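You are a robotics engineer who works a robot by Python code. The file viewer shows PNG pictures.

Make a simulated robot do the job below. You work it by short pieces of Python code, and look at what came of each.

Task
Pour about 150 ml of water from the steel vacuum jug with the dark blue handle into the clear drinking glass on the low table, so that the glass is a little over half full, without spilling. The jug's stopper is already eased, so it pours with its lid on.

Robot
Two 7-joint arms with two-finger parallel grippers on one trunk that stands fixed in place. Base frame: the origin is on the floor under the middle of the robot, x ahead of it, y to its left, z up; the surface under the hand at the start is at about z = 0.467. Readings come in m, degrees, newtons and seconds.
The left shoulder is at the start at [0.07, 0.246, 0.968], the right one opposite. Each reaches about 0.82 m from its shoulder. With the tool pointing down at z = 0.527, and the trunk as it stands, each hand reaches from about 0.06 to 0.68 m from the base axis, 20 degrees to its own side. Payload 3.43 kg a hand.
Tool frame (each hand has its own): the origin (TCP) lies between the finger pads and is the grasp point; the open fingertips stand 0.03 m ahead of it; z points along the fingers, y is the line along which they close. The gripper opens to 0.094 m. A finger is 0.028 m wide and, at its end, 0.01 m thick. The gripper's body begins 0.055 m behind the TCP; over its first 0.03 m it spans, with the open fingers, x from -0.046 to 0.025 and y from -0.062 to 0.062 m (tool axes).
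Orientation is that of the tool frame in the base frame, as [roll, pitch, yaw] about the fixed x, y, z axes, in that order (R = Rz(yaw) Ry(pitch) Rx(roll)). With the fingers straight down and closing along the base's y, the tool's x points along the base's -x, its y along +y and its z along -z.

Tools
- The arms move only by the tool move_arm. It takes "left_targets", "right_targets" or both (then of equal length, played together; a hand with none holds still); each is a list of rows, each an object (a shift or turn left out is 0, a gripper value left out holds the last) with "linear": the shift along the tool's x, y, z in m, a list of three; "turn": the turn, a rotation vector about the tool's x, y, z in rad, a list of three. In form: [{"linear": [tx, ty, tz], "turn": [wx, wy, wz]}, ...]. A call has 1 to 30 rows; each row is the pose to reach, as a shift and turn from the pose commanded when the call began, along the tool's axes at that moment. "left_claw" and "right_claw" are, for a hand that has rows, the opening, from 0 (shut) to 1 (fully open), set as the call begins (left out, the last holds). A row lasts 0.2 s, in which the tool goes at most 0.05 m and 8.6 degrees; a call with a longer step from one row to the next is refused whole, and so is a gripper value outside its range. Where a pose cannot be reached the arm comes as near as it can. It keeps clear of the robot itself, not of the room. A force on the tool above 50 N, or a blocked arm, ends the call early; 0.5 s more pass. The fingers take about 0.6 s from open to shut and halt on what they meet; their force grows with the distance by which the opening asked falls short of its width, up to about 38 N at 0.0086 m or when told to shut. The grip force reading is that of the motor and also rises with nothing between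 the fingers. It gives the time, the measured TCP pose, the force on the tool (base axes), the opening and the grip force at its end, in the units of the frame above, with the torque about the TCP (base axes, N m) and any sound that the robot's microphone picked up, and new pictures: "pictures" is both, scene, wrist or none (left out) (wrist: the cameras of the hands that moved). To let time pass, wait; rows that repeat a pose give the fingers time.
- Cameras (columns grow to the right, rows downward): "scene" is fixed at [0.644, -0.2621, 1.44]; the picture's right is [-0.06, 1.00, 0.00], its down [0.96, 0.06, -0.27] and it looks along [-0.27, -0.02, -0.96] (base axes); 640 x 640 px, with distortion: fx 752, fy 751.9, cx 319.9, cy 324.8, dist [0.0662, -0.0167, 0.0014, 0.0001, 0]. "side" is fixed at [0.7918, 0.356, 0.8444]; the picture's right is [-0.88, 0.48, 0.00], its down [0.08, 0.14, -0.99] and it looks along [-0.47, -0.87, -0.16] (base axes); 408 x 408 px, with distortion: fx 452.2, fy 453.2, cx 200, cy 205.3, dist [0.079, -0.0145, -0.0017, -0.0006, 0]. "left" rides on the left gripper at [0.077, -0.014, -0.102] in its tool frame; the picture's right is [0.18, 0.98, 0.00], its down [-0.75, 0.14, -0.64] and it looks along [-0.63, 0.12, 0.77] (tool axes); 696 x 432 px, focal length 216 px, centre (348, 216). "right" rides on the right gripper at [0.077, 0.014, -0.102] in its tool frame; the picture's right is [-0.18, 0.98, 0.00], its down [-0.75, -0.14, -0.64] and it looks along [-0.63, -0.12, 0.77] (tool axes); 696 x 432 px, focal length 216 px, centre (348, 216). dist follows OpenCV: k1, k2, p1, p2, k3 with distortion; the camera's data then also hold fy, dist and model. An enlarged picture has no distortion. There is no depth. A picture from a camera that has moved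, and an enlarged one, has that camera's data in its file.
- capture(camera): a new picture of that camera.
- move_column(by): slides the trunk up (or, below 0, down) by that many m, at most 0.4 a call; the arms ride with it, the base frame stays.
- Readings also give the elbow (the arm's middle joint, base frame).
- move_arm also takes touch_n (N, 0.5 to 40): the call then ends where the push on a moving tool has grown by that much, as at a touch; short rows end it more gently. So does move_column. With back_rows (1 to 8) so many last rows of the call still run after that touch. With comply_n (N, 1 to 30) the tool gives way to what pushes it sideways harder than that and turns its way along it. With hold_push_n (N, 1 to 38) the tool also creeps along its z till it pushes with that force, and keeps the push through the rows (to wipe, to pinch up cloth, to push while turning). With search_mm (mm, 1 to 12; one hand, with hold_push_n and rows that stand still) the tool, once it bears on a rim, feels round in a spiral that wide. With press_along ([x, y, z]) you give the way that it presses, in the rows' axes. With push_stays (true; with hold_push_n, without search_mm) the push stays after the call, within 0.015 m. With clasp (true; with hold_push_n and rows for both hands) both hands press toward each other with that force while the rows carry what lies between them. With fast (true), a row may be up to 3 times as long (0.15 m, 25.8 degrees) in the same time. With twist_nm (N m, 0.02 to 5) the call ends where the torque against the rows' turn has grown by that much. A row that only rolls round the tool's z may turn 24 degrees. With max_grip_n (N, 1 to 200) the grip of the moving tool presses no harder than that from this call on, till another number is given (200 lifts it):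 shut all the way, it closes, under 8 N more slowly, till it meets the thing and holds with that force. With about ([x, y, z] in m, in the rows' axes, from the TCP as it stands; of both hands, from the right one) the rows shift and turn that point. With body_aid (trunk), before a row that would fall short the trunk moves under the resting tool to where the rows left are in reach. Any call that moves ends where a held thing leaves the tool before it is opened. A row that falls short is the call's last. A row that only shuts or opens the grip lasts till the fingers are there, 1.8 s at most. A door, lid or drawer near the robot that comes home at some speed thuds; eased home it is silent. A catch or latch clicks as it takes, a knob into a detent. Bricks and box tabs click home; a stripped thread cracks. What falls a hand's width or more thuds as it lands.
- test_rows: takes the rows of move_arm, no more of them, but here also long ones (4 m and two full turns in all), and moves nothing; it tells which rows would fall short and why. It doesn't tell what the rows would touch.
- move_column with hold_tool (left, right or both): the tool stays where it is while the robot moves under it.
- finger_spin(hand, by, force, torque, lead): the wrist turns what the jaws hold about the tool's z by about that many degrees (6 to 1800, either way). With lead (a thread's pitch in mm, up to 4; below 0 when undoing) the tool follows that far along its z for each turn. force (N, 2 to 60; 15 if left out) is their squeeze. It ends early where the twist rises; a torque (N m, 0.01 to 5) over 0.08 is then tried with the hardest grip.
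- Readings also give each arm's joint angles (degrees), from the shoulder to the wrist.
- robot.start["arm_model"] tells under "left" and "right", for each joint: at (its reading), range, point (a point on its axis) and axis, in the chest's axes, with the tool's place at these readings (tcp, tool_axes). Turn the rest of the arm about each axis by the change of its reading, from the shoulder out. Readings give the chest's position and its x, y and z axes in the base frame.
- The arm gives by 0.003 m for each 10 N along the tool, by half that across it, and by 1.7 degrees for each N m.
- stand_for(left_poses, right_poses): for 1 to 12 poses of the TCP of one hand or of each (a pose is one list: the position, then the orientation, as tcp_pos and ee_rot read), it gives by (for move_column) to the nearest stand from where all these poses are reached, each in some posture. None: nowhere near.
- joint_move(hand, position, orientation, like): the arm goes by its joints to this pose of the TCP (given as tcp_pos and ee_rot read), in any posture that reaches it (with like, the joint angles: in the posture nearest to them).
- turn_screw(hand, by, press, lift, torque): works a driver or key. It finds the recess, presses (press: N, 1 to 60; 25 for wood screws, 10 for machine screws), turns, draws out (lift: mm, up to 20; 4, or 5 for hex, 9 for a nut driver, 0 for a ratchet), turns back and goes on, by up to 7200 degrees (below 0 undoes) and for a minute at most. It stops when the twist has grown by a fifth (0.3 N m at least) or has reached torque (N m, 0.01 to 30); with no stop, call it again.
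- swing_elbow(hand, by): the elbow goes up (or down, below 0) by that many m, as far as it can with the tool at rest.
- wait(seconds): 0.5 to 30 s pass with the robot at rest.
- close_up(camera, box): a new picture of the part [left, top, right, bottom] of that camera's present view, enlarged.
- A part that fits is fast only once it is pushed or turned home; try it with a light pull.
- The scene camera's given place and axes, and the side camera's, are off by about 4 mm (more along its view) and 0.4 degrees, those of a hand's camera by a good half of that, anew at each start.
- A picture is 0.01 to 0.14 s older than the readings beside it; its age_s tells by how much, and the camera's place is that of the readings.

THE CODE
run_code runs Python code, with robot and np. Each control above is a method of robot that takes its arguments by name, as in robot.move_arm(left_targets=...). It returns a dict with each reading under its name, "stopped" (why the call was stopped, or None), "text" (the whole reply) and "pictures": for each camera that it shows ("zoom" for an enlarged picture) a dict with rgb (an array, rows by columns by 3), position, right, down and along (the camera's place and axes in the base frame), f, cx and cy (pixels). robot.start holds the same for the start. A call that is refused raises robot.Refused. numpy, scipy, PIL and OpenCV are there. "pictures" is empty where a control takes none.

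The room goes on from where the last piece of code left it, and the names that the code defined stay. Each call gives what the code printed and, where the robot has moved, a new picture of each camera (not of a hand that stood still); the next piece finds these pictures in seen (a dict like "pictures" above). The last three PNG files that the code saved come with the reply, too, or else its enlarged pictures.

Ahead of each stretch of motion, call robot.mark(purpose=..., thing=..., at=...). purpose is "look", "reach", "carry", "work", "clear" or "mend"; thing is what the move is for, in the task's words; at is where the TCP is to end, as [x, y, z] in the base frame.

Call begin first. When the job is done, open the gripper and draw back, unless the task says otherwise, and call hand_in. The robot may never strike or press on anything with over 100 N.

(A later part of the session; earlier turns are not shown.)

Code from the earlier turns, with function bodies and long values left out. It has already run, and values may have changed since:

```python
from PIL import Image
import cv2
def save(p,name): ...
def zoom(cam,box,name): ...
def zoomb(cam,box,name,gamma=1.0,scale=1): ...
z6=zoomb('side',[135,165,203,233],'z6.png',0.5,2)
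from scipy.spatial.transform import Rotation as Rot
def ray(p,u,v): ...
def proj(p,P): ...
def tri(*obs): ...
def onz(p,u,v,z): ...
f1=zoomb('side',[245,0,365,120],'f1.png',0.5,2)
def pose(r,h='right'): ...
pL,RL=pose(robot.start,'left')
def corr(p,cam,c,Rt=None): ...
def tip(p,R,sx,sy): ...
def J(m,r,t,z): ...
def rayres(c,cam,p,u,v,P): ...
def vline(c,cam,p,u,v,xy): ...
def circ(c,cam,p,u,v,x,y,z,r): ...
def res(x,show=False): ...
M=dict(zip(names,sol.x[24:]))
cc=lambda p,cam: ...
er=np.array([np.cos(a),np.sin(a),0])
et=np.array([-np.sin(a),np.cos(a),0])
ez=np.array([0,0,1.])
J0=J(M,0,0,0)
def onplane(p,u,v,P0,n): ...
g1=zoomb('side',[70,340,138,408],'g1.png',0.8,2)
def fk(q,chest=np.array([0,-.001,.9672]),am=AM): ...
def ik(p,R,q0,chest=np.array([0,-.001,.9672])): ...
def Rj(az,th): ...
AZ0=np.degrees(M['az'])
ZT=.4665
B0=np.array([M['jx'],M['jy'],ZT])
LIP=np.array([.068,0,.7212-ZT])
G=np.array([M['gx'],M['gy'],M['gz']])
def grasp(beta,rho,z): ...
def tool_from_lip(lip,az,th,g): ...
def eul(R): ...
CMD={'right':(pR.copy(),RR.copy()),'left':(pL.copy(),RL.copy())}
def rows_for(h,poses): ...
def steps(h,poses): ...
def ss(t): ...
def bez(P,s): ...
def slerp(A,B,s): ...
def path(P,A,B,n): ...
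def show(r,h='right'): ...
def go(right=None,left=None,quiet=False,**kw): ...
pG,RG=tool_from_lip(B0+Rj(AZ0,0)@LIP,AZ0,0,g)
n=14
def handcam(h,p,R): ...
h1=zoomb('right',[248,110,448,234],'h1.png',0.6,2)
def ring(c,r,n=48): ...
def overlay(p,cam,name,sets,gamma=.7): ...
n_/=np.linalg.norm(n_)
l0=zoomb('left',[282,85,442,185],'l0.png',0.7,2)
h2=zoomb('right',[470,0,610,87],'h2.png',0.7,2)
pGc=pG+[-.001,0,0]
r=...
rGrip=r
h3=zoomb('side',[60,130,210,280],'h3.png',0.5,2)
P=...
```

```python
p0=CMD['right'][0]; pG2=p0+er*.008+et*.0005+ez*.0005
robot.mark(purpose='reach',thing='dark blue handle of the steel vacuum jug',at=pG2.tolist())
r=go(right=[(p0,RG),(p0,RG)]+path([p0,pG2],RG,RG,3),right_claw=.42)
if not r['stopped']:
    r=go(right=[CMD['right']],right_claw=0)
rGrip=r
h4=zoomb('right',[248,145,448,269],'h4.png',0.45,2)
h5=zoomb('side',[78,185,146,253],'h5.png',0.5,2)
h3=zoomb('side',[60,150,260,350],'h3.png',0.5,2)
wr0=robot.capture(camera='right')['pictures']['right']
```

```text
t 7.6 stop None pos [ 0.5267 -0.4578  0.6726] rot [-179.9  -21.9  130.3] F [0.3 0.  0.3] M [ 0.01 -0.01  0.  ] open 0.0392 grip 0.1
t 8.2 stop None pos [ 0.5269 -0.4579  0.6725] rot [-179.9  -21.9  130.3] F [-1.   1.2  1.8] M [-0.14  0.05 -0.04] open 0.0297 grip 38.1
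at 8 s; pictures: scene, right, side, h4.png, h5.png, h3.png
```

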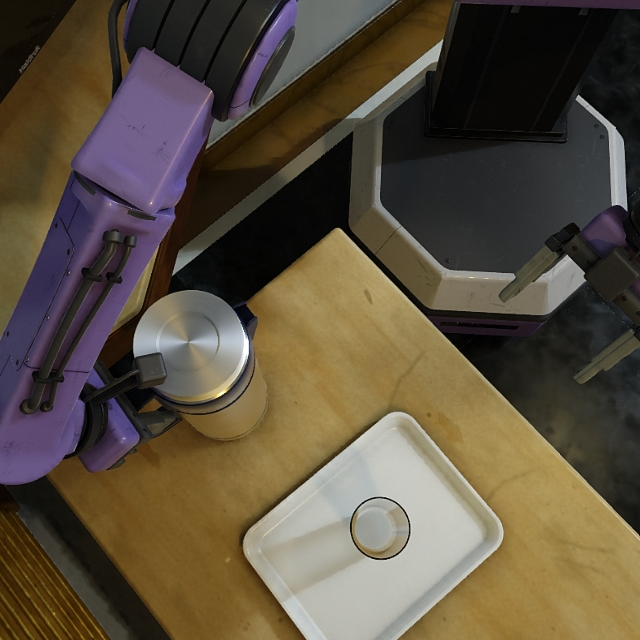

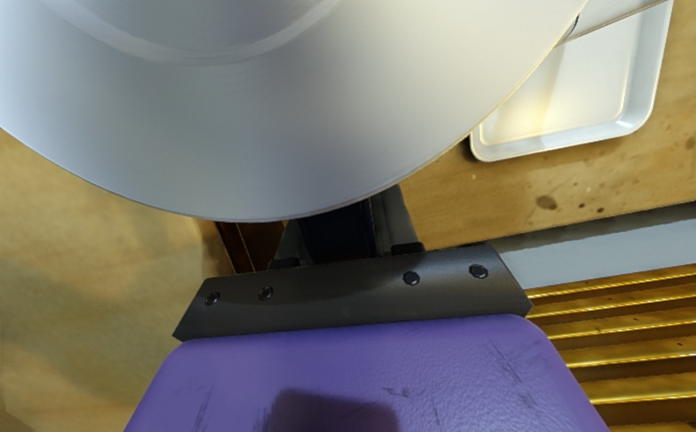

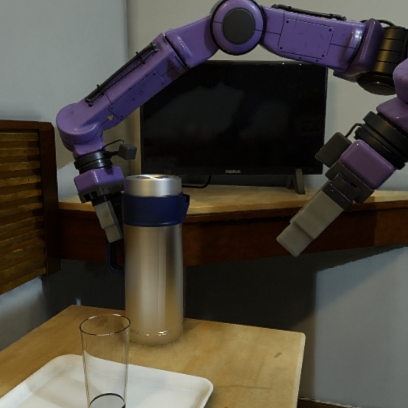

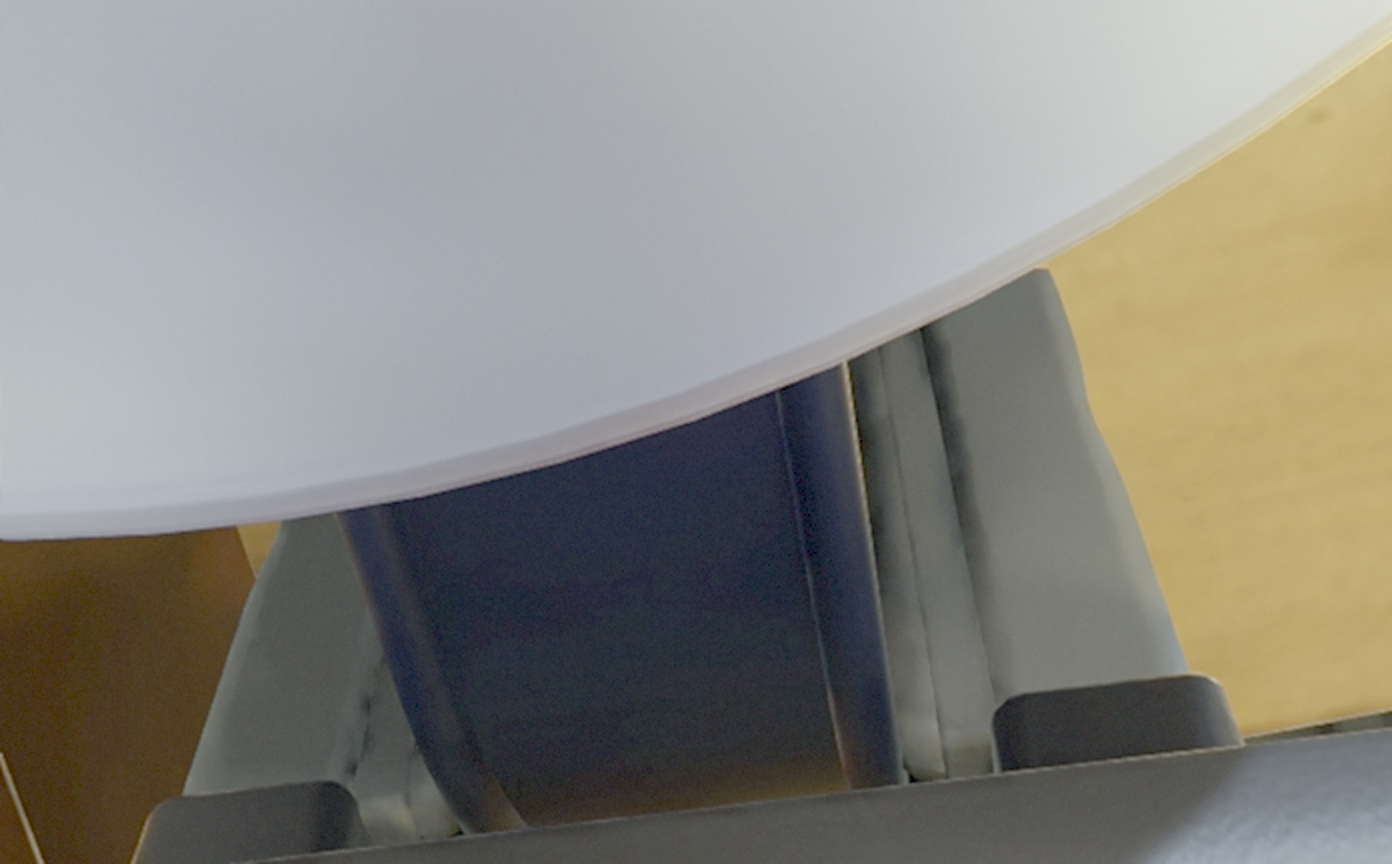

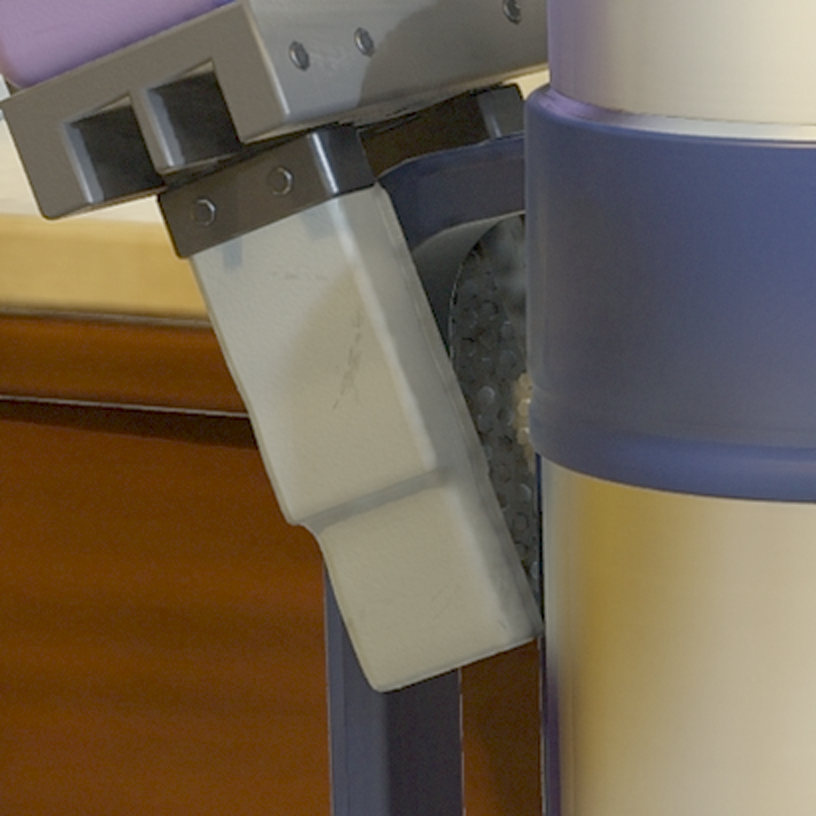

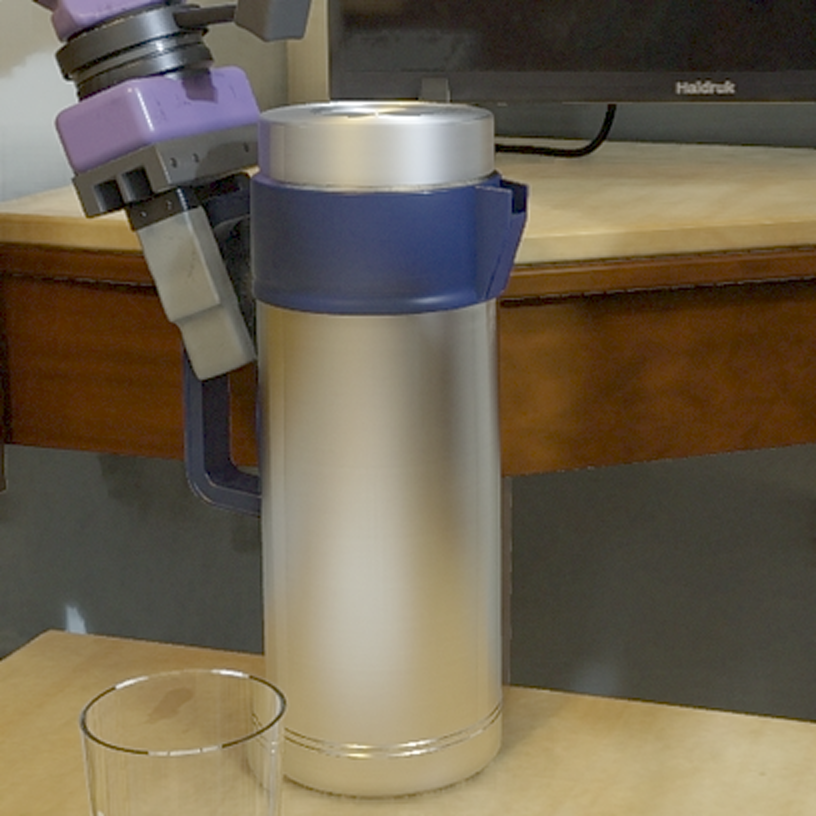

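```python
pg_c,Rg_c=CMD['right']; pg_m,Rg_m=pose(rGrip)
R0j=Rj(AZ0,0)
gc=(R0j.T@(pg_c-B0),R0j.T@Rg_c); gm=(R0j.T@(pg_m-B0),R0j.T@Rg_m)
def jug_state(r,g=None):
    g=g or gm; p,R=pose(r); Q=R@g[1].T; b=p-Q@g[0]
    return b+Q@LIP,Rot.from_matrix(Q).as_euler('ZYX',degrees=True),b,Q
pUp=pg_c+ez*.045-et*.006
robot.mark(purpose='carry',thing='steel vacuum jug',at=pUp.tolist())
ps=path([pg_c,pg_c+ez*.02,pUp],Rg_c,Rj(AZ0,-1.5)@gc[1],7)
r=go(right=ps+[ps[-1]]*3)
print(jug_state(r)[:2]); print(r['text'])
h3=zoomb('side',[60,150,260,350],'h3.png',0.5,2)
```

```text
t 11.6 stop None pos [ 0.5307 -0.4555  0.7182] rot [179.9 -23.4 130.3] F [ -0.2   0.9 -13.1] M [-0.7  -0.63 -0.04] open 0.0298 grip 38.3
(array([ 0.4355, -0.3448,  0.7707]), array([130.2474,  -1.5   ,  -0.1842]))
t: 11.6
left_tcp_pos: [0.4264, -0.0447, 0.742]
left_ee_rot: [-179.9, 39.9, 132.4]
left_force: [0.7, 0.6, -0.1]
left_mean force: [0.05, -0.04, -0.15]
left_moment: [-0.04, 0.03, 0.0]
left_opening: 0.0941
left_grasp_force: 0.0
left_joint angles: [105.5, 26.6, 62.3, 124.1, 34.8, 51.0, -121.4]
left_elbow: [0.3373, 0.3559, 1.0275]
right_tcp_pos: [0.5307, -0.4555, 0.7182]
right_ee_rot: [179.9, -23.4, 130.3]
right_force: [-0.2, 0.9, -13.1]
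right_mean force: [0.12, 0.01, -13.13]
right_moment: [-0.7, -0.63, -0.04]
right_opening: 0.0298
right_grasp_force: 38.3
right_joint angles: [113.9, 19.3, -21.5, 56.8, 49.6, -95.3, 42.1]
right_elbow: [0.3309, -0.3533, 1.0512]
right joints allow a turn about the tool's z of: [130.0, -240.0]
trunk travel left (down, up): [-0.548, 0.292]
chest position: [0.0007, -0.0016, 0.9676]
chest axes: [[1.0, 0.0, -0.0016], [0.0, 1.0, 0.0014], [0.0016, -0.0014, 1.0]]
at 12 s; pictures: scene, right, side, h3.png
```

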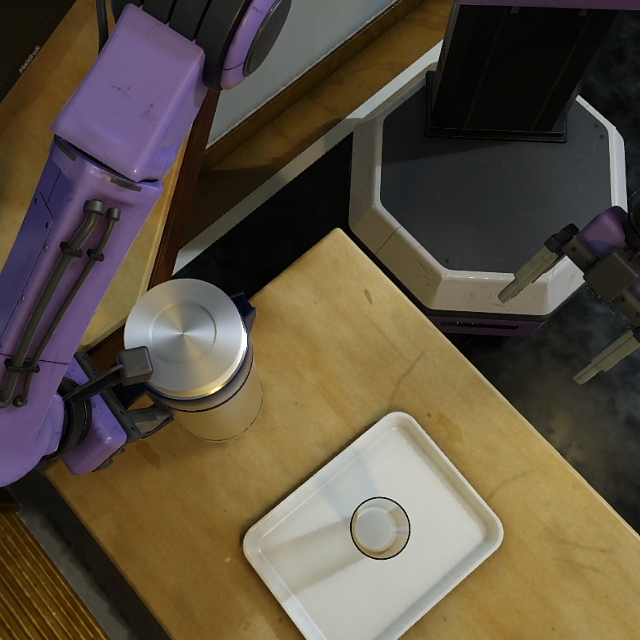

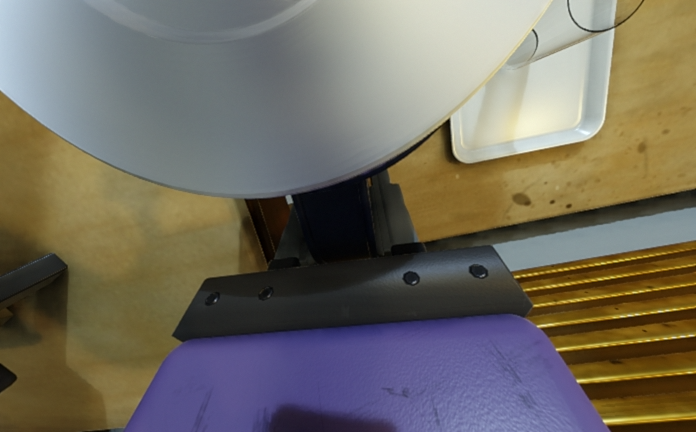

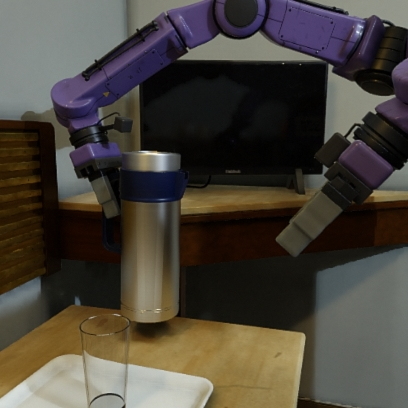

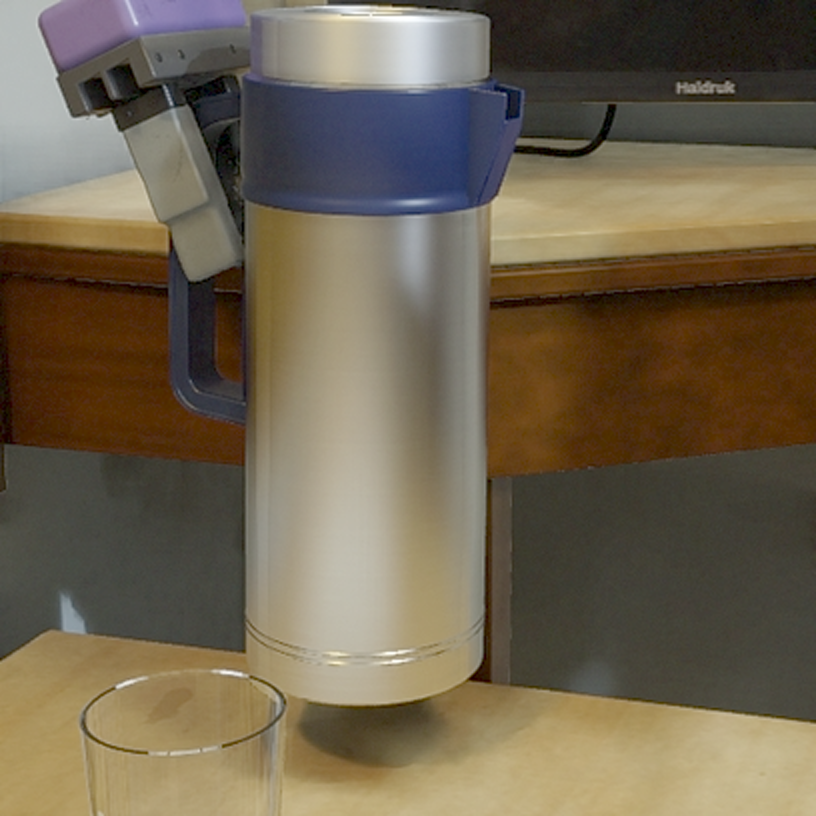

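```python
rUp=r
wr1=robot.capture(camera='right')['pictures']['right']
from scipy.ndimage import map_coordinates, gaussian_filter
def tool_cam(p,r,h='right'):
    q=cc(p,h); P,R=pose(r,h); q=dict(q); q['position']=R.T@(q['position']-P)
    for k in('right','down','along'): q[k]=R.T@q[k]
    return q
TC=tool_cam(wr0,rGrip); print(TC['position'],tool_cam(wr1,rUp)['position'])
def j2t(P,d=(0,0,0),g=None):
    g=g or gm; piv=np.array([-.087,0,.225]); Q=Rot.from_euler('y',d[0],degrees=True).as_matrix()
    P=(np.atleast_2d(P)-piv)@Q.T+piv+[d[1],0,d[2]]
    return (P-g[0])@g[1]
def drawlid(p,name,ds,g=None):
    im=cv2.resize((255*(p['rgb']/255.)**.6).astype(np.uint8),None,fx=2,fy=2,interpolation=cv2.INTER_CUBIC); q=dict(TC); q['scale']=2
    for d,col in zip(ds,[(255,0,0),(0,255,0),(0,0,255),(255,255,0)]):
        for P in (ring([0,0,.7607-ZT],.0513,200),ring([0,0,.7634-ZT],.0294,100)):
            X=j2t(P,d,g); X=X[(X-q['position'])@q['along']>.005]
            for u,v in proj(q,X): cv2.circle(im,(int(round(u)),int(round(v))),1,col,-1)
    Image.fromarray(im[:600]).save(name)
drawlid(wr0,'a.png',[(0,0,0)]); drawlid(wr1,'b.png',[(0,0,0),(1,0,0),(2,0,0),(3,0,0)])
h7=zoomb('side',[78,162,146,230],'h7.png',0.5,2)
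for im,nm in((h3,'up'),):
    for uv in [(245,230),(491,230),(246,600),(485,600)]:
        P=onplane(cc(im,'side'),*uv,J0-et*.006,n); print(uv,round((P-J0)@np.cross(n,ez),4),P[2].round(4))
```

```text
[ 0.0795  0.0132 -0.0981] [ 0.0784  0.0123 -0.098 ]
Traceback (most recent call last):
  File "code17", line 24, in <module>
    P=onplane(cc(im,'side'),*uv,J0-et*.006,n); print(uv,round((P-J0)@np.cross(n,ez),4),P[2].round(4))
  File "code8", line 4, in onplane
    o,d=ray(p,u,v); return o+d*((P0-o)@n)/(d@n)
                                ~~~~~~^~
ValueError: matmul: Input operand 1 does not have enough dimensions (has 0, gufunc core with signature (n?,k),(k,m?)->(n?,m?) requires 1)
at 12 s; pictures: a.png, b.png, h7.png
```

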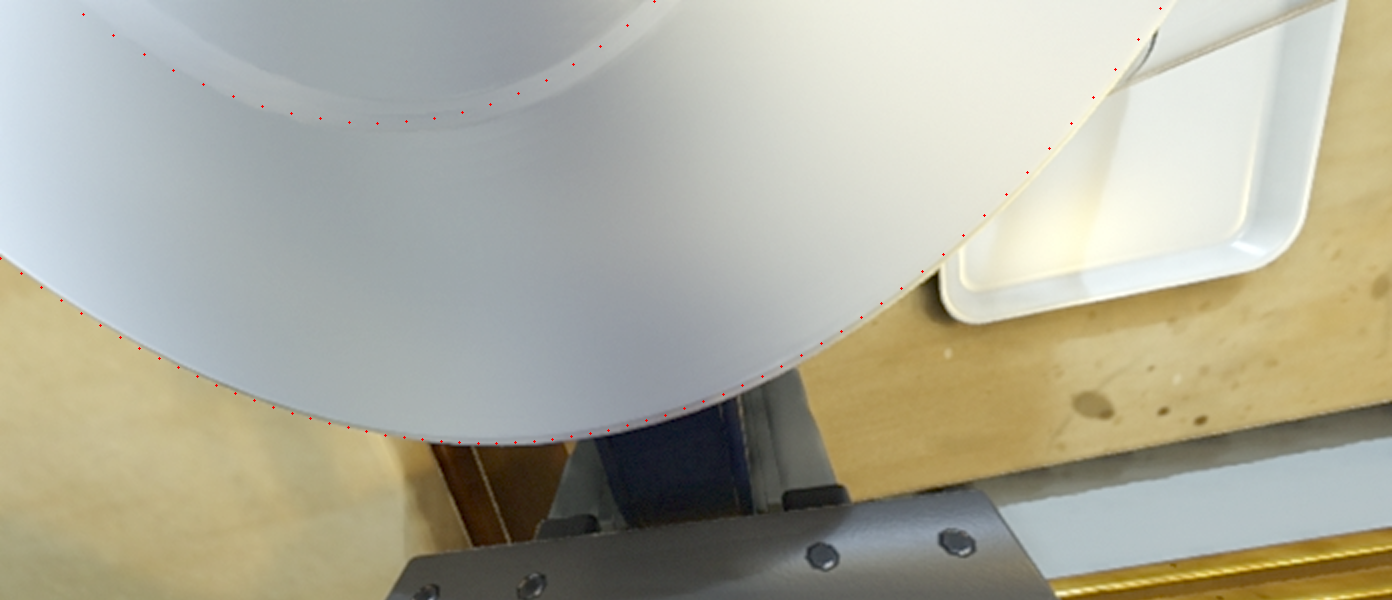

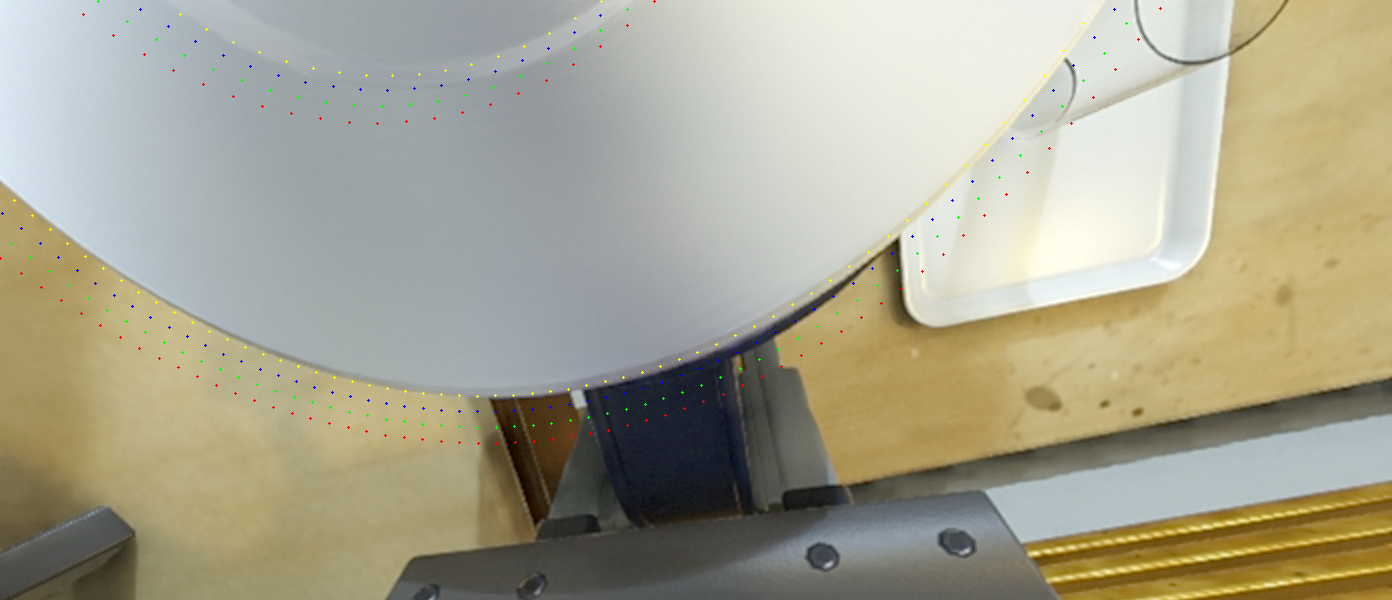

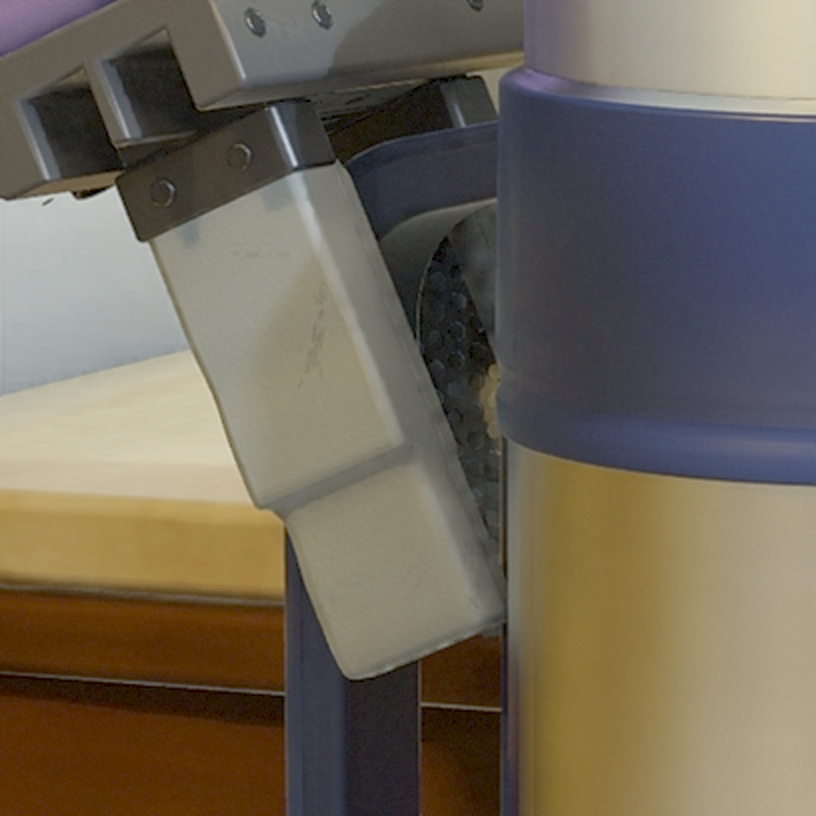

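```python
def slipped(g,deg,piv):
    Q=Rot.from_euler('y',-deg,degrees=True).as_matrix(); piv=np.array(piv)
    return Q@(g[0]-piv)+piv,Q@g[1]
gc1=slipped(gc,3.3,[-.089,0,.683-ZT])
B1=B0+er*.028-et*.010
def tool_from_base(b,az,th,g):
    R=Rj(az,th); return b+R@g[0],R@g[1]
pD,RD=tool_from_base(B1-ez*.001,AZ0,0,gc1)
down=path([CMD['right'][0],pD+ez*.035,pD+ez*.008,pD],CMD['right'][1],RD,10)
g2_=grasp(40,.0845,.622)
pN,RN=tool_from_base(B1,AZ0,0,g2_); pN=pN+(pg_c-pg_m)*[1,1,0]
NN=12
re=[(bez([pD,pD-er*.018,pN-er*.016,pN],ss(i/NN)),slerp(RD,RN,ss(i/NN*1.35))) for i in range(1,NN+1)]
prof=np.array([(.055,.7266),(.0646,.7246),(.0764,.7217),(.0848,.7169),(.0915,.7092),(.0952,.6996),(.096,.59),(.055,.575)])
for p,R in re:
    o=[]
    for x,s in [(.014,.03),(.025,-.055),(.01,-.055)]:
        P=p+R@[x,0,s]-B1; q=(-(P@er),P[2]+ZT); o.append((round(q[0],4),round(q[1],3),round(-cv2.pointPolygonTest((prof*1000).astype(np.float32),(q[0]*1000,q[1]*1000),True),1)))
    print(np.array(o).tolist())
print(steps('right',down+re))
print(robot.test_rows(right_targets=rows_for('right',down+re))['text'])
q,e=ik(pN,RN,np.array(r['right_joint angles'])); print(q.round(0),e,fk(q)[2][[3,5]])
for az in (70,78,85):
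    qq=q
    for th in (20,45,60,75,85,92):
        lz=max(G[2]+.015,.5+.255*np.cos(np.radians(th))-.014*np.sin(np.radians(th)))
        lip=np.r_[G[:2]-.015*Rj(az,0)[:2,0],lz]
        p,R=tool_from_lip(lip,az,th,g2_); qq,e=ik(p,R,qq); print('  ',az,th,p.round(3),qq.round(0),round(e,2),fk(qq)[2][[3,5]].round(3).tolist())
```

```text
[[0.0526, 0.651, 2.4], [0.0798, 0.732, 11.3], [0.0933, 0.726, 12.4]]
[[0.0549, 0.651, 0.1], [0.0839, 0.732, 12.4], [0.0973, 0.725, 14.6]]
[[0.0578, 0.65, -2.8], [0.0896, 0.729, 13.0], [0.1027, 0.722, 16.7]]
[[0.0607, 0.646, -5.7], [0.0958, 0.724, 12.8], [0.1085, 0.716, 18.3]]
[[0.0628, 0.639, -7.8], [0.1013, 0.716, 11.8], [0.1137, 0.707, 20.1]]
[[0.0638, 0.631, -8.8], [0.1053, 0.706, 11.8], [0.1174, 0.697, 22.2]]
[[0.0634, 0.623, -8.4], [0.1074, 0.697, 12.2], [0.1192, 0.687, 23.9]]
[[0.0616, 0.616, -6.6], [0.1073, 0.689, 12.0], [0.1189, 0.679, 23.5]]
[[0.059, 0.611, -4.0], [0.1052, 0.683, 9.9], [0.1167, 0.674, 21.4]]
[[0.0562, 0.609, -1.2], [0.1024, 0.681, 7.1], [0.1139, 0.671, 18.5]]
[[0.0539, 0.608, 1.1], [0.1001, 0.68, 4.8], [0.1116, 0.671, 16.2]]
[[0.053, 0.608, 2.0], [0.0992, 0.68, 3.8], [0.1107, 0.671, 15.2]]
(np.float64(0.00927605418096372), np.float64(2.469772265624999))
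right hand would fall short: row 18, 19 (row 18: the arm is stretched; short by 0.004 m and 1.0 degrees; another posture of the arm reaches the last pose; with body_aid the robot looks for a place from which the rows are in reach)
[  76.   27.   -1.   11.   69. -131.   67.] 1.177571263055241 [[ 0.3136 -0.3772  0.8756]
 [ 0.5941 -0.5274  0.7682]]
   70 20 [ 0.561 -0.383  0.694] [116.  -0. -34.  80.  82. -71.  71.] 0.01 [[0.34, -0.263, 1.073], [0.539, -0.444, 0.872]]
   70 45 [ 0.561 -0.384  0.708] [112. -18. -44.  80.  71. -67.  87.] 0.0 [[0.339, -0.179, 1.055], [0.567, -0.368, 0.897]]
   70 60 [ 0.567 -0.369  0.698] [109. -23. -43.  76.  54. -65. 104.] 0.0 [[0.337, -0.153, 1.035], [0.589, -0.308, 0.876]]
   70 75 [ 0.576 -0.344  0.729] [112. -23. -33.  69.  28. -74. 129.] 0.0 [[0.333, -0.149, 1.045], [0.613, -0.241, 0.885]]
   70 85 [ 0.584 -0.322  0.751] [110. -23. -28.  61.  19. -87. 142.] 0.0 [[0.334, -0.147, 1.037], [0.63, -0.196, 0.885]]
   70 92 [ 0.59  -0.305  0.763] [107. -23. -27.  54.  17. -98. 151.] 0.0 [[0.337, -0.146, 1.022], [0.641, -0.164, 0.88]]
   78 20 [ 0.587 -0.39   0.694] [113.   5. -31.  67.  74. -75.  73.] 0.01 [[0.345, -0.289, 1.054], [0.574, -0.454, 0.872]]
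   78 45 [ 0.587 -0.391  0.708] [111. -13. -42.  72.  65. -67.  84.] 0.0 [[0.345, -0.204, 1.05], [0.591, -0.375, 0.897]]
   78 60 [ 0.59  -0.376  0.698] [105. -22. -48.  70.  58. -66.  96.] 0.0 [[0.342, -0.157, 1.018], [0.604, -0.312, 0.876]]
   78 75 [ 0.596 -0.349  0.729] [110. -23. -35.  67.  27. -70. 120.] 0.0 [[0.335, -0.15, 1.038], [0.619, -0.243, 0.885]]
   78 85 [ 0.601 -0.327  0.751] [110. -23. -28.  61.  14. -80. 135.] 0.0 [[0.334, -0.147, 1.038], [0.629, -0.195, 0.885]]
   78 92 [ 0.605 -0.309  0.763] [109. -23. -24.  56.   8. -90. 144.] 0.0 [[0.335, -0.145, 1.029], [0.636, -0.162, 0.88]]
   85 20 [ 0.61  -0.394  0.694] [108.  10. -26.  54.  68. -81.  77.] 0.01 [[0.347, -0.31, 1.029], [0.605, -0.459, 0.872]]
   85 45 [ 0.61  -0.395  0.708] [110.  -8. -38.  64.  59. -69.  82.] 0.0 [[0.35, -0.226, 1.043], [0.612, -0.378, 0.897]]
   85 60 [ 0.612 -0.379  0.698] [105. -19. -45.  65.  53. -64.  92.] 0.0 [[0.347, -0.174, 1.018], [0.617, -0.314, 0.876]]
   85 75 [ 0.614 -0.352  0.729] [109. -23. -37.  65.  27. -66. 113.] 0.0 [[0.337, -0.15, 1.032], [0.624, -0.244, 0.885]]
   85 85 [ 0.616 -0.329  0.751] [111. -23. -28.  62.  10. -74. 129.] 0.0 [[0.333, -0.147, 1.039], [0.628, -0.195, 0.885]]
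   85 92 [ 0.618 -0.311  0.763] [110. -23. -23.  58.   2. -83. 139.] 0.0 [[0.334, -0.144, 1.036], [0.631, -0.162, 0.88]]
at 12 s; pictures: scene, side
```

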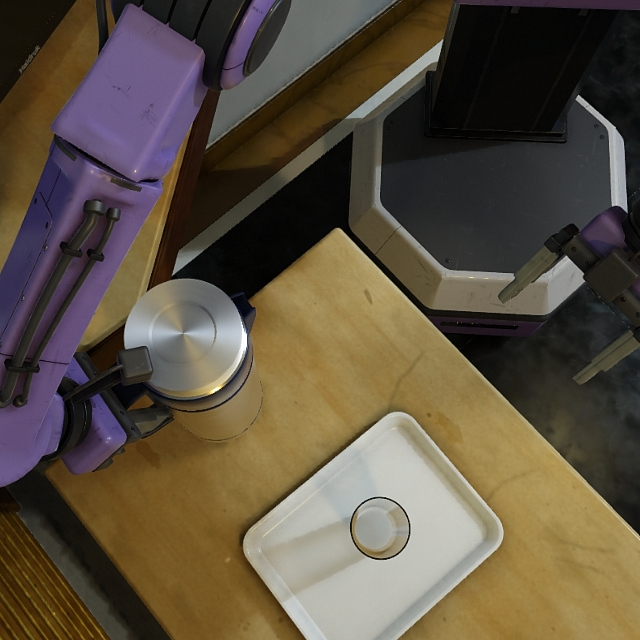

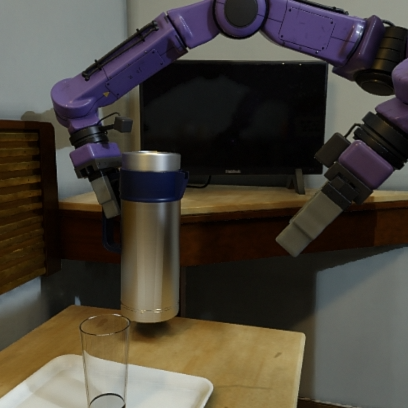

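```python
B1=B0+er*.038-et*.003
pD,RD=tool_from_base(B1-ez*.001,AZ0,0,gc1)
down=path([CMD['right'][0],pD+ez*.035,pD+ez*.008,pD],CMD['right'][1],RD,10)
g2_=grasp(38.5,.0835,.630)
pN,RN=tool_from_base(B1,AZ0,0,g2_); pN=pN+(pg_c-pg_m)*[1,1,0]
NN=9
def regrip(pD,RD,pN,RN): return [(bez([pD,pD-er*.012,pN-er*.009,pN],ss(i/NN)),slerp(RD,RN,ss(i/NN*1.35))) for i in range(1,NN+1)]
re=regrip(pD,RD,pN,RN)
for p,R in re:
    o=[]
    for x,s in [(.014,.03),(.025,-.055)]:
        P=p+R@[x,0,s]-B1-(pg_c-pg_m)*[1,1,0]; q=(-(P@er),P[2]+ZT); o.append((round(q[0],4),round(q[1],3),round(-cv2.pointPolygonTest((prof*1000).astype(np.float32),(q[0]*1000,q[1]*1000),True),1)))
    print(np.array(o).tolist())
t=robot.test_rows(right_targets=rows_for('right',down+re))['text']; print(t)
if t.startswith('every row'):
    robot.mark(purpose='mend',thing='steel vacuum jug',at=pD.tolist())
    r=go(right=down); rDown=r
    k1=zoomb('scene',[120,250,310,440],'k1.png',0.6,1)
    k2=zoomb('side',[80,160,280,360],'k2.png',0.5,2)
```

```text
[[0.0542, 0.651, 0.8], [0.0817, 0.732, 12.0]]
[[0.0564, 0.65, -1.4], [0.0868, 0.731, 12.9]]
[[0.0586, 0.647, -3.6], [0.0929, 0.725, 11.5]]
[[0.0601, 0.639, -5.1], [0.0983, 0.716, 9.5]]
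[[0.0601, 0.63, -5.1], [0.1018, 0.705, 8.1]]
[[0.0588, 0.622, -3.8], [0.1026, 0.696, 7.4]]
[[0.0568, 0.617, -1.8], [0.1011, 0.69, 5.8]]
[[0.0548, 0.615, 0.2], [0.0991, 0.689, 3.8]]
[[0.0539, 0.615, 1.1], [0.0982, 0.689, 2.9]]
every row is in reach
t 14.1 stop None pos [ 0.5017 -0.4252  0.6738] rot [-179.8  -25.5  130.5] F [ -0.8   0.7 -13.6] M [-0.76 -0.63 -0.03] open 0.0298 grip 38.0
at 14 s; pictures: scene, right, side, k1.png, k2.png
```

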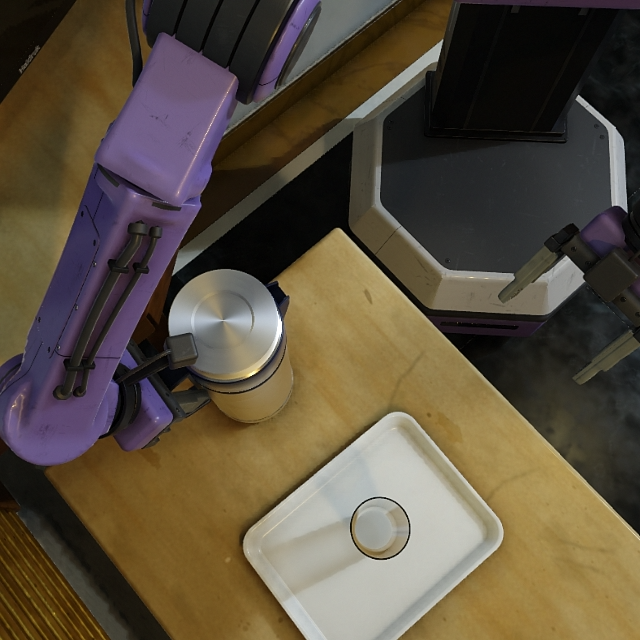

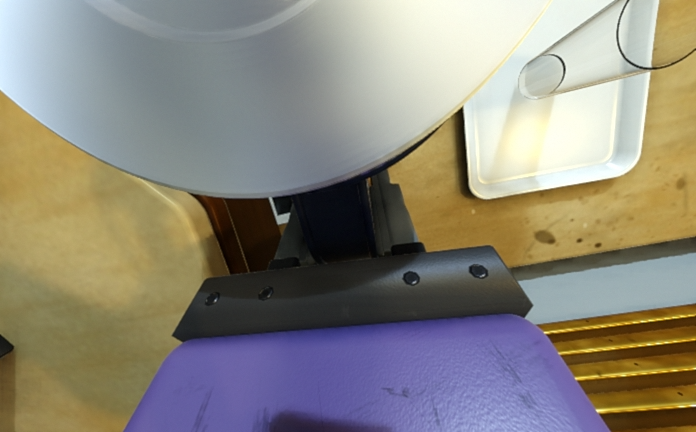

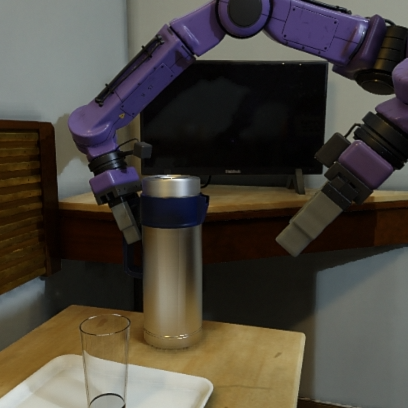

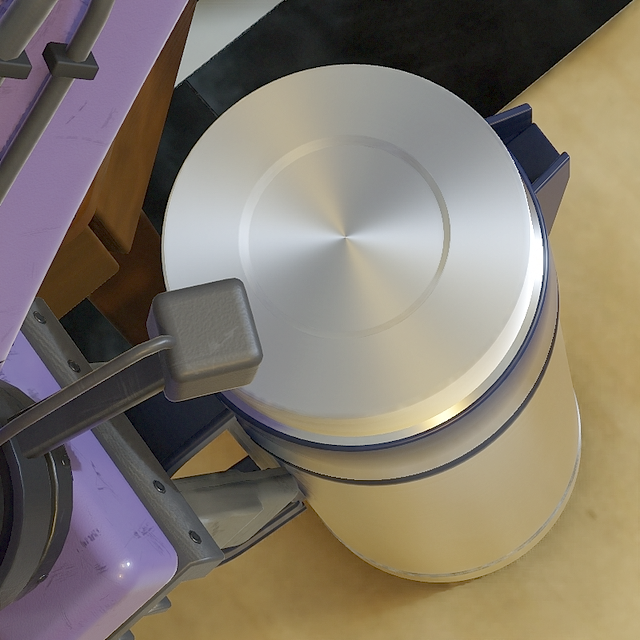

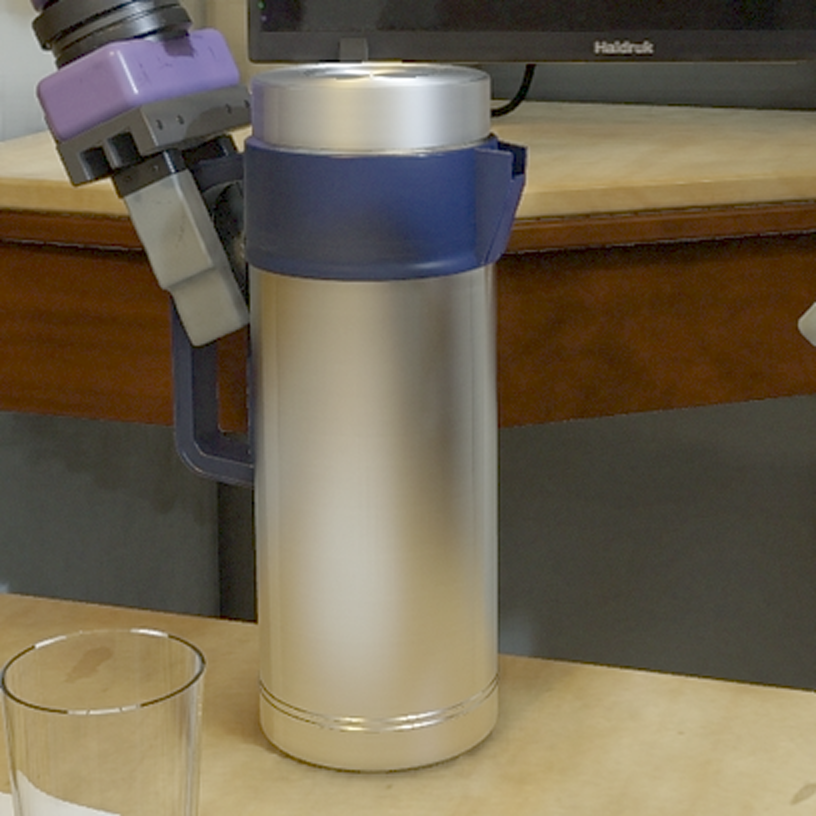

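```python
print(tri((cc(k1,'scene'),347,237),(cc(k2,'side'),371,76)),B1)
p0,R0=CMD['right']
r=go(right=[(p0-ez*.001*i,R0) for i in (1,2,3)],touch_n=9)
print(r['text'])
k1=zoomb('scene',[120,250,310,440],'k1.png',0.6,1)
k2=zoomb('side',[115,160,215,260],'k2.png',0.5,2)
```

```text
(array([ 0.4524, -0.3678,  0.7622]), array([0.0001, 0.0001])) [ 0.4525 -0.3671  0.4665]
t 14.9 stop None pos [ 0.5018 -0.4253  0.6733] rot [-179.8  -25.4  130.5] F [ 0.2 -1.3 -8.4] M [-0.75 -0.66 -0.01] open 0.0298 grip 38.1
t: 14.9
left_tcp_pos: [0.426, -0.0443, 0.7423]
left_ee_rot: [180.0, 39.8, 132.4]
left_force: [-0.3, -0.8, -0.1]
left_moment: [-0.01, -0.02, -0.02]
left_opening: 0.0941
left_grasp_force: 0.0
left_joint angles: [104.4, 27.0, 63.1, 124.0, 34.3, 51.7, -122.3]
left_elbow: [0.3374, 0.3524, 1.0205]
right_tcp_pos: [0.5018, -0.4253, 0.6733]
right_ee_rot: [-179.8, -25.4, 130.5]
right_force: [0.2, -1.3, -8.4]
right_moment: [-0.75, -0.66, -0.01]
right_opening: 0.0298
right_grasp_force: 38.1
right_joint angles: [112.4, 15.5, -22.5, 66.4, 51.1, -86.3, 35.0]
right_elbow: [0.3352, -0.335, 1.047]
right joints allow a turn about the tool's z of: [140.0, -240.0]
trunk travel left (down, up): [-0.548, 0.292]
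chest position: [0.0002, -0.0015, 0.9698]
chest axes: [[1.0, -0.0001, -0.0008], [0.0001, 1.0, 0.0007], [0.0008, -0.0007, 1.0]]
at 15 s; pictures: scene, side, k1.png, k2.png
```

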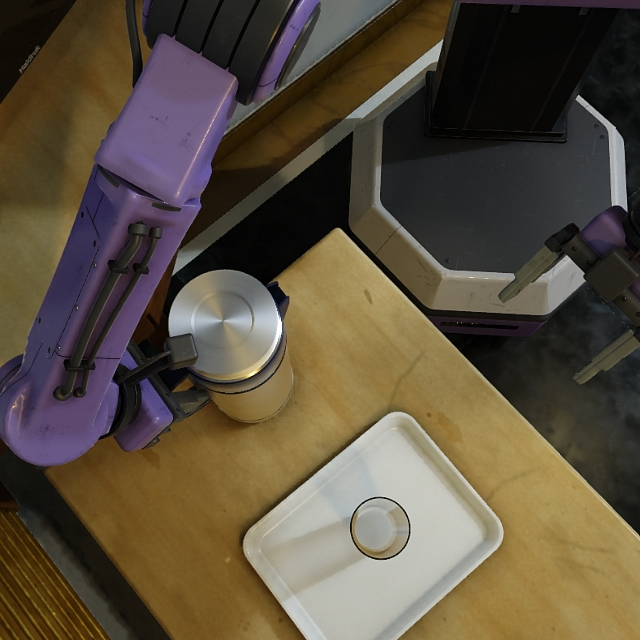

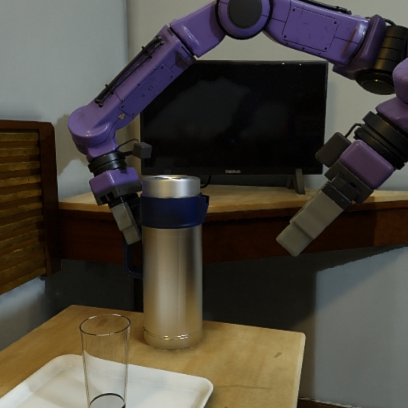

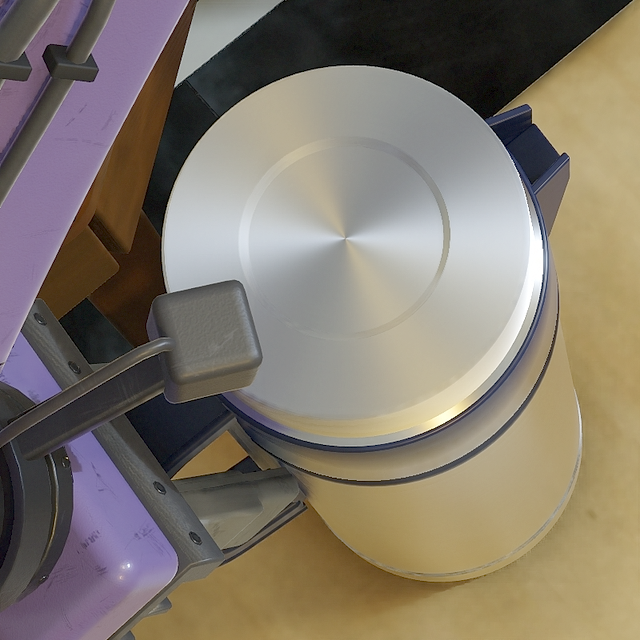

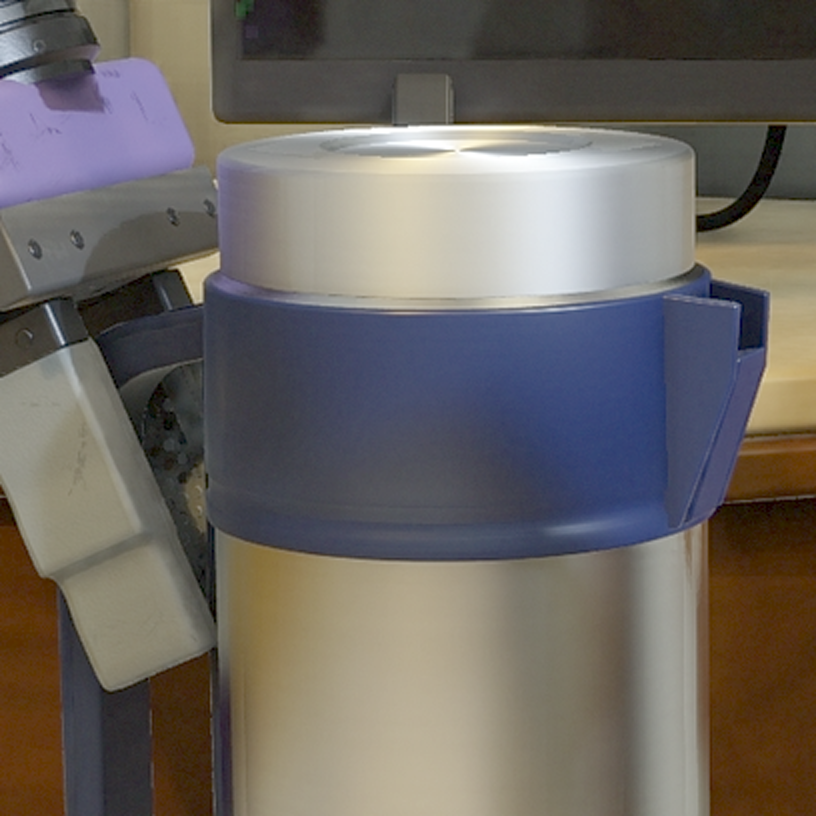

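```python
B1=np.array([.4523,-.3675,ZT])
pN,RN=tool_from_base(B1,AZ0,0,g2_); pN=pN+(pg_c-pg_m)*[1,1,0]
robot.mark(purpose='mend',thing='dark blue handle of the steel vacuum jug',at=pN.tolist())
p0,R0=CMD['right']
r=go(right=[(p0,R0)]*2+regrip(p0,R0,pN,RN),right_claw=.47)
k1=zoomb('scene',[120,250,310,440],'k1.png',0.6,1)
k2=zoomb('side',[65,140,225,300],'k2.png',0.5,2)
k3=zoomb('right',[198,90,498,276],'k3.png',0.45,2)
```

```text
t 20.0 stop None pos [ 0.5051 -0.4327  0.6314] rot [179.7 -38.5 130.4] F [-0.6 -0.1 -0.6] M [ 0.03  0.   -0.01] open 0.0442 grip 0.1
at 20 s; pictures: scene, right, side, k1.png, k2.png, k3.png
```

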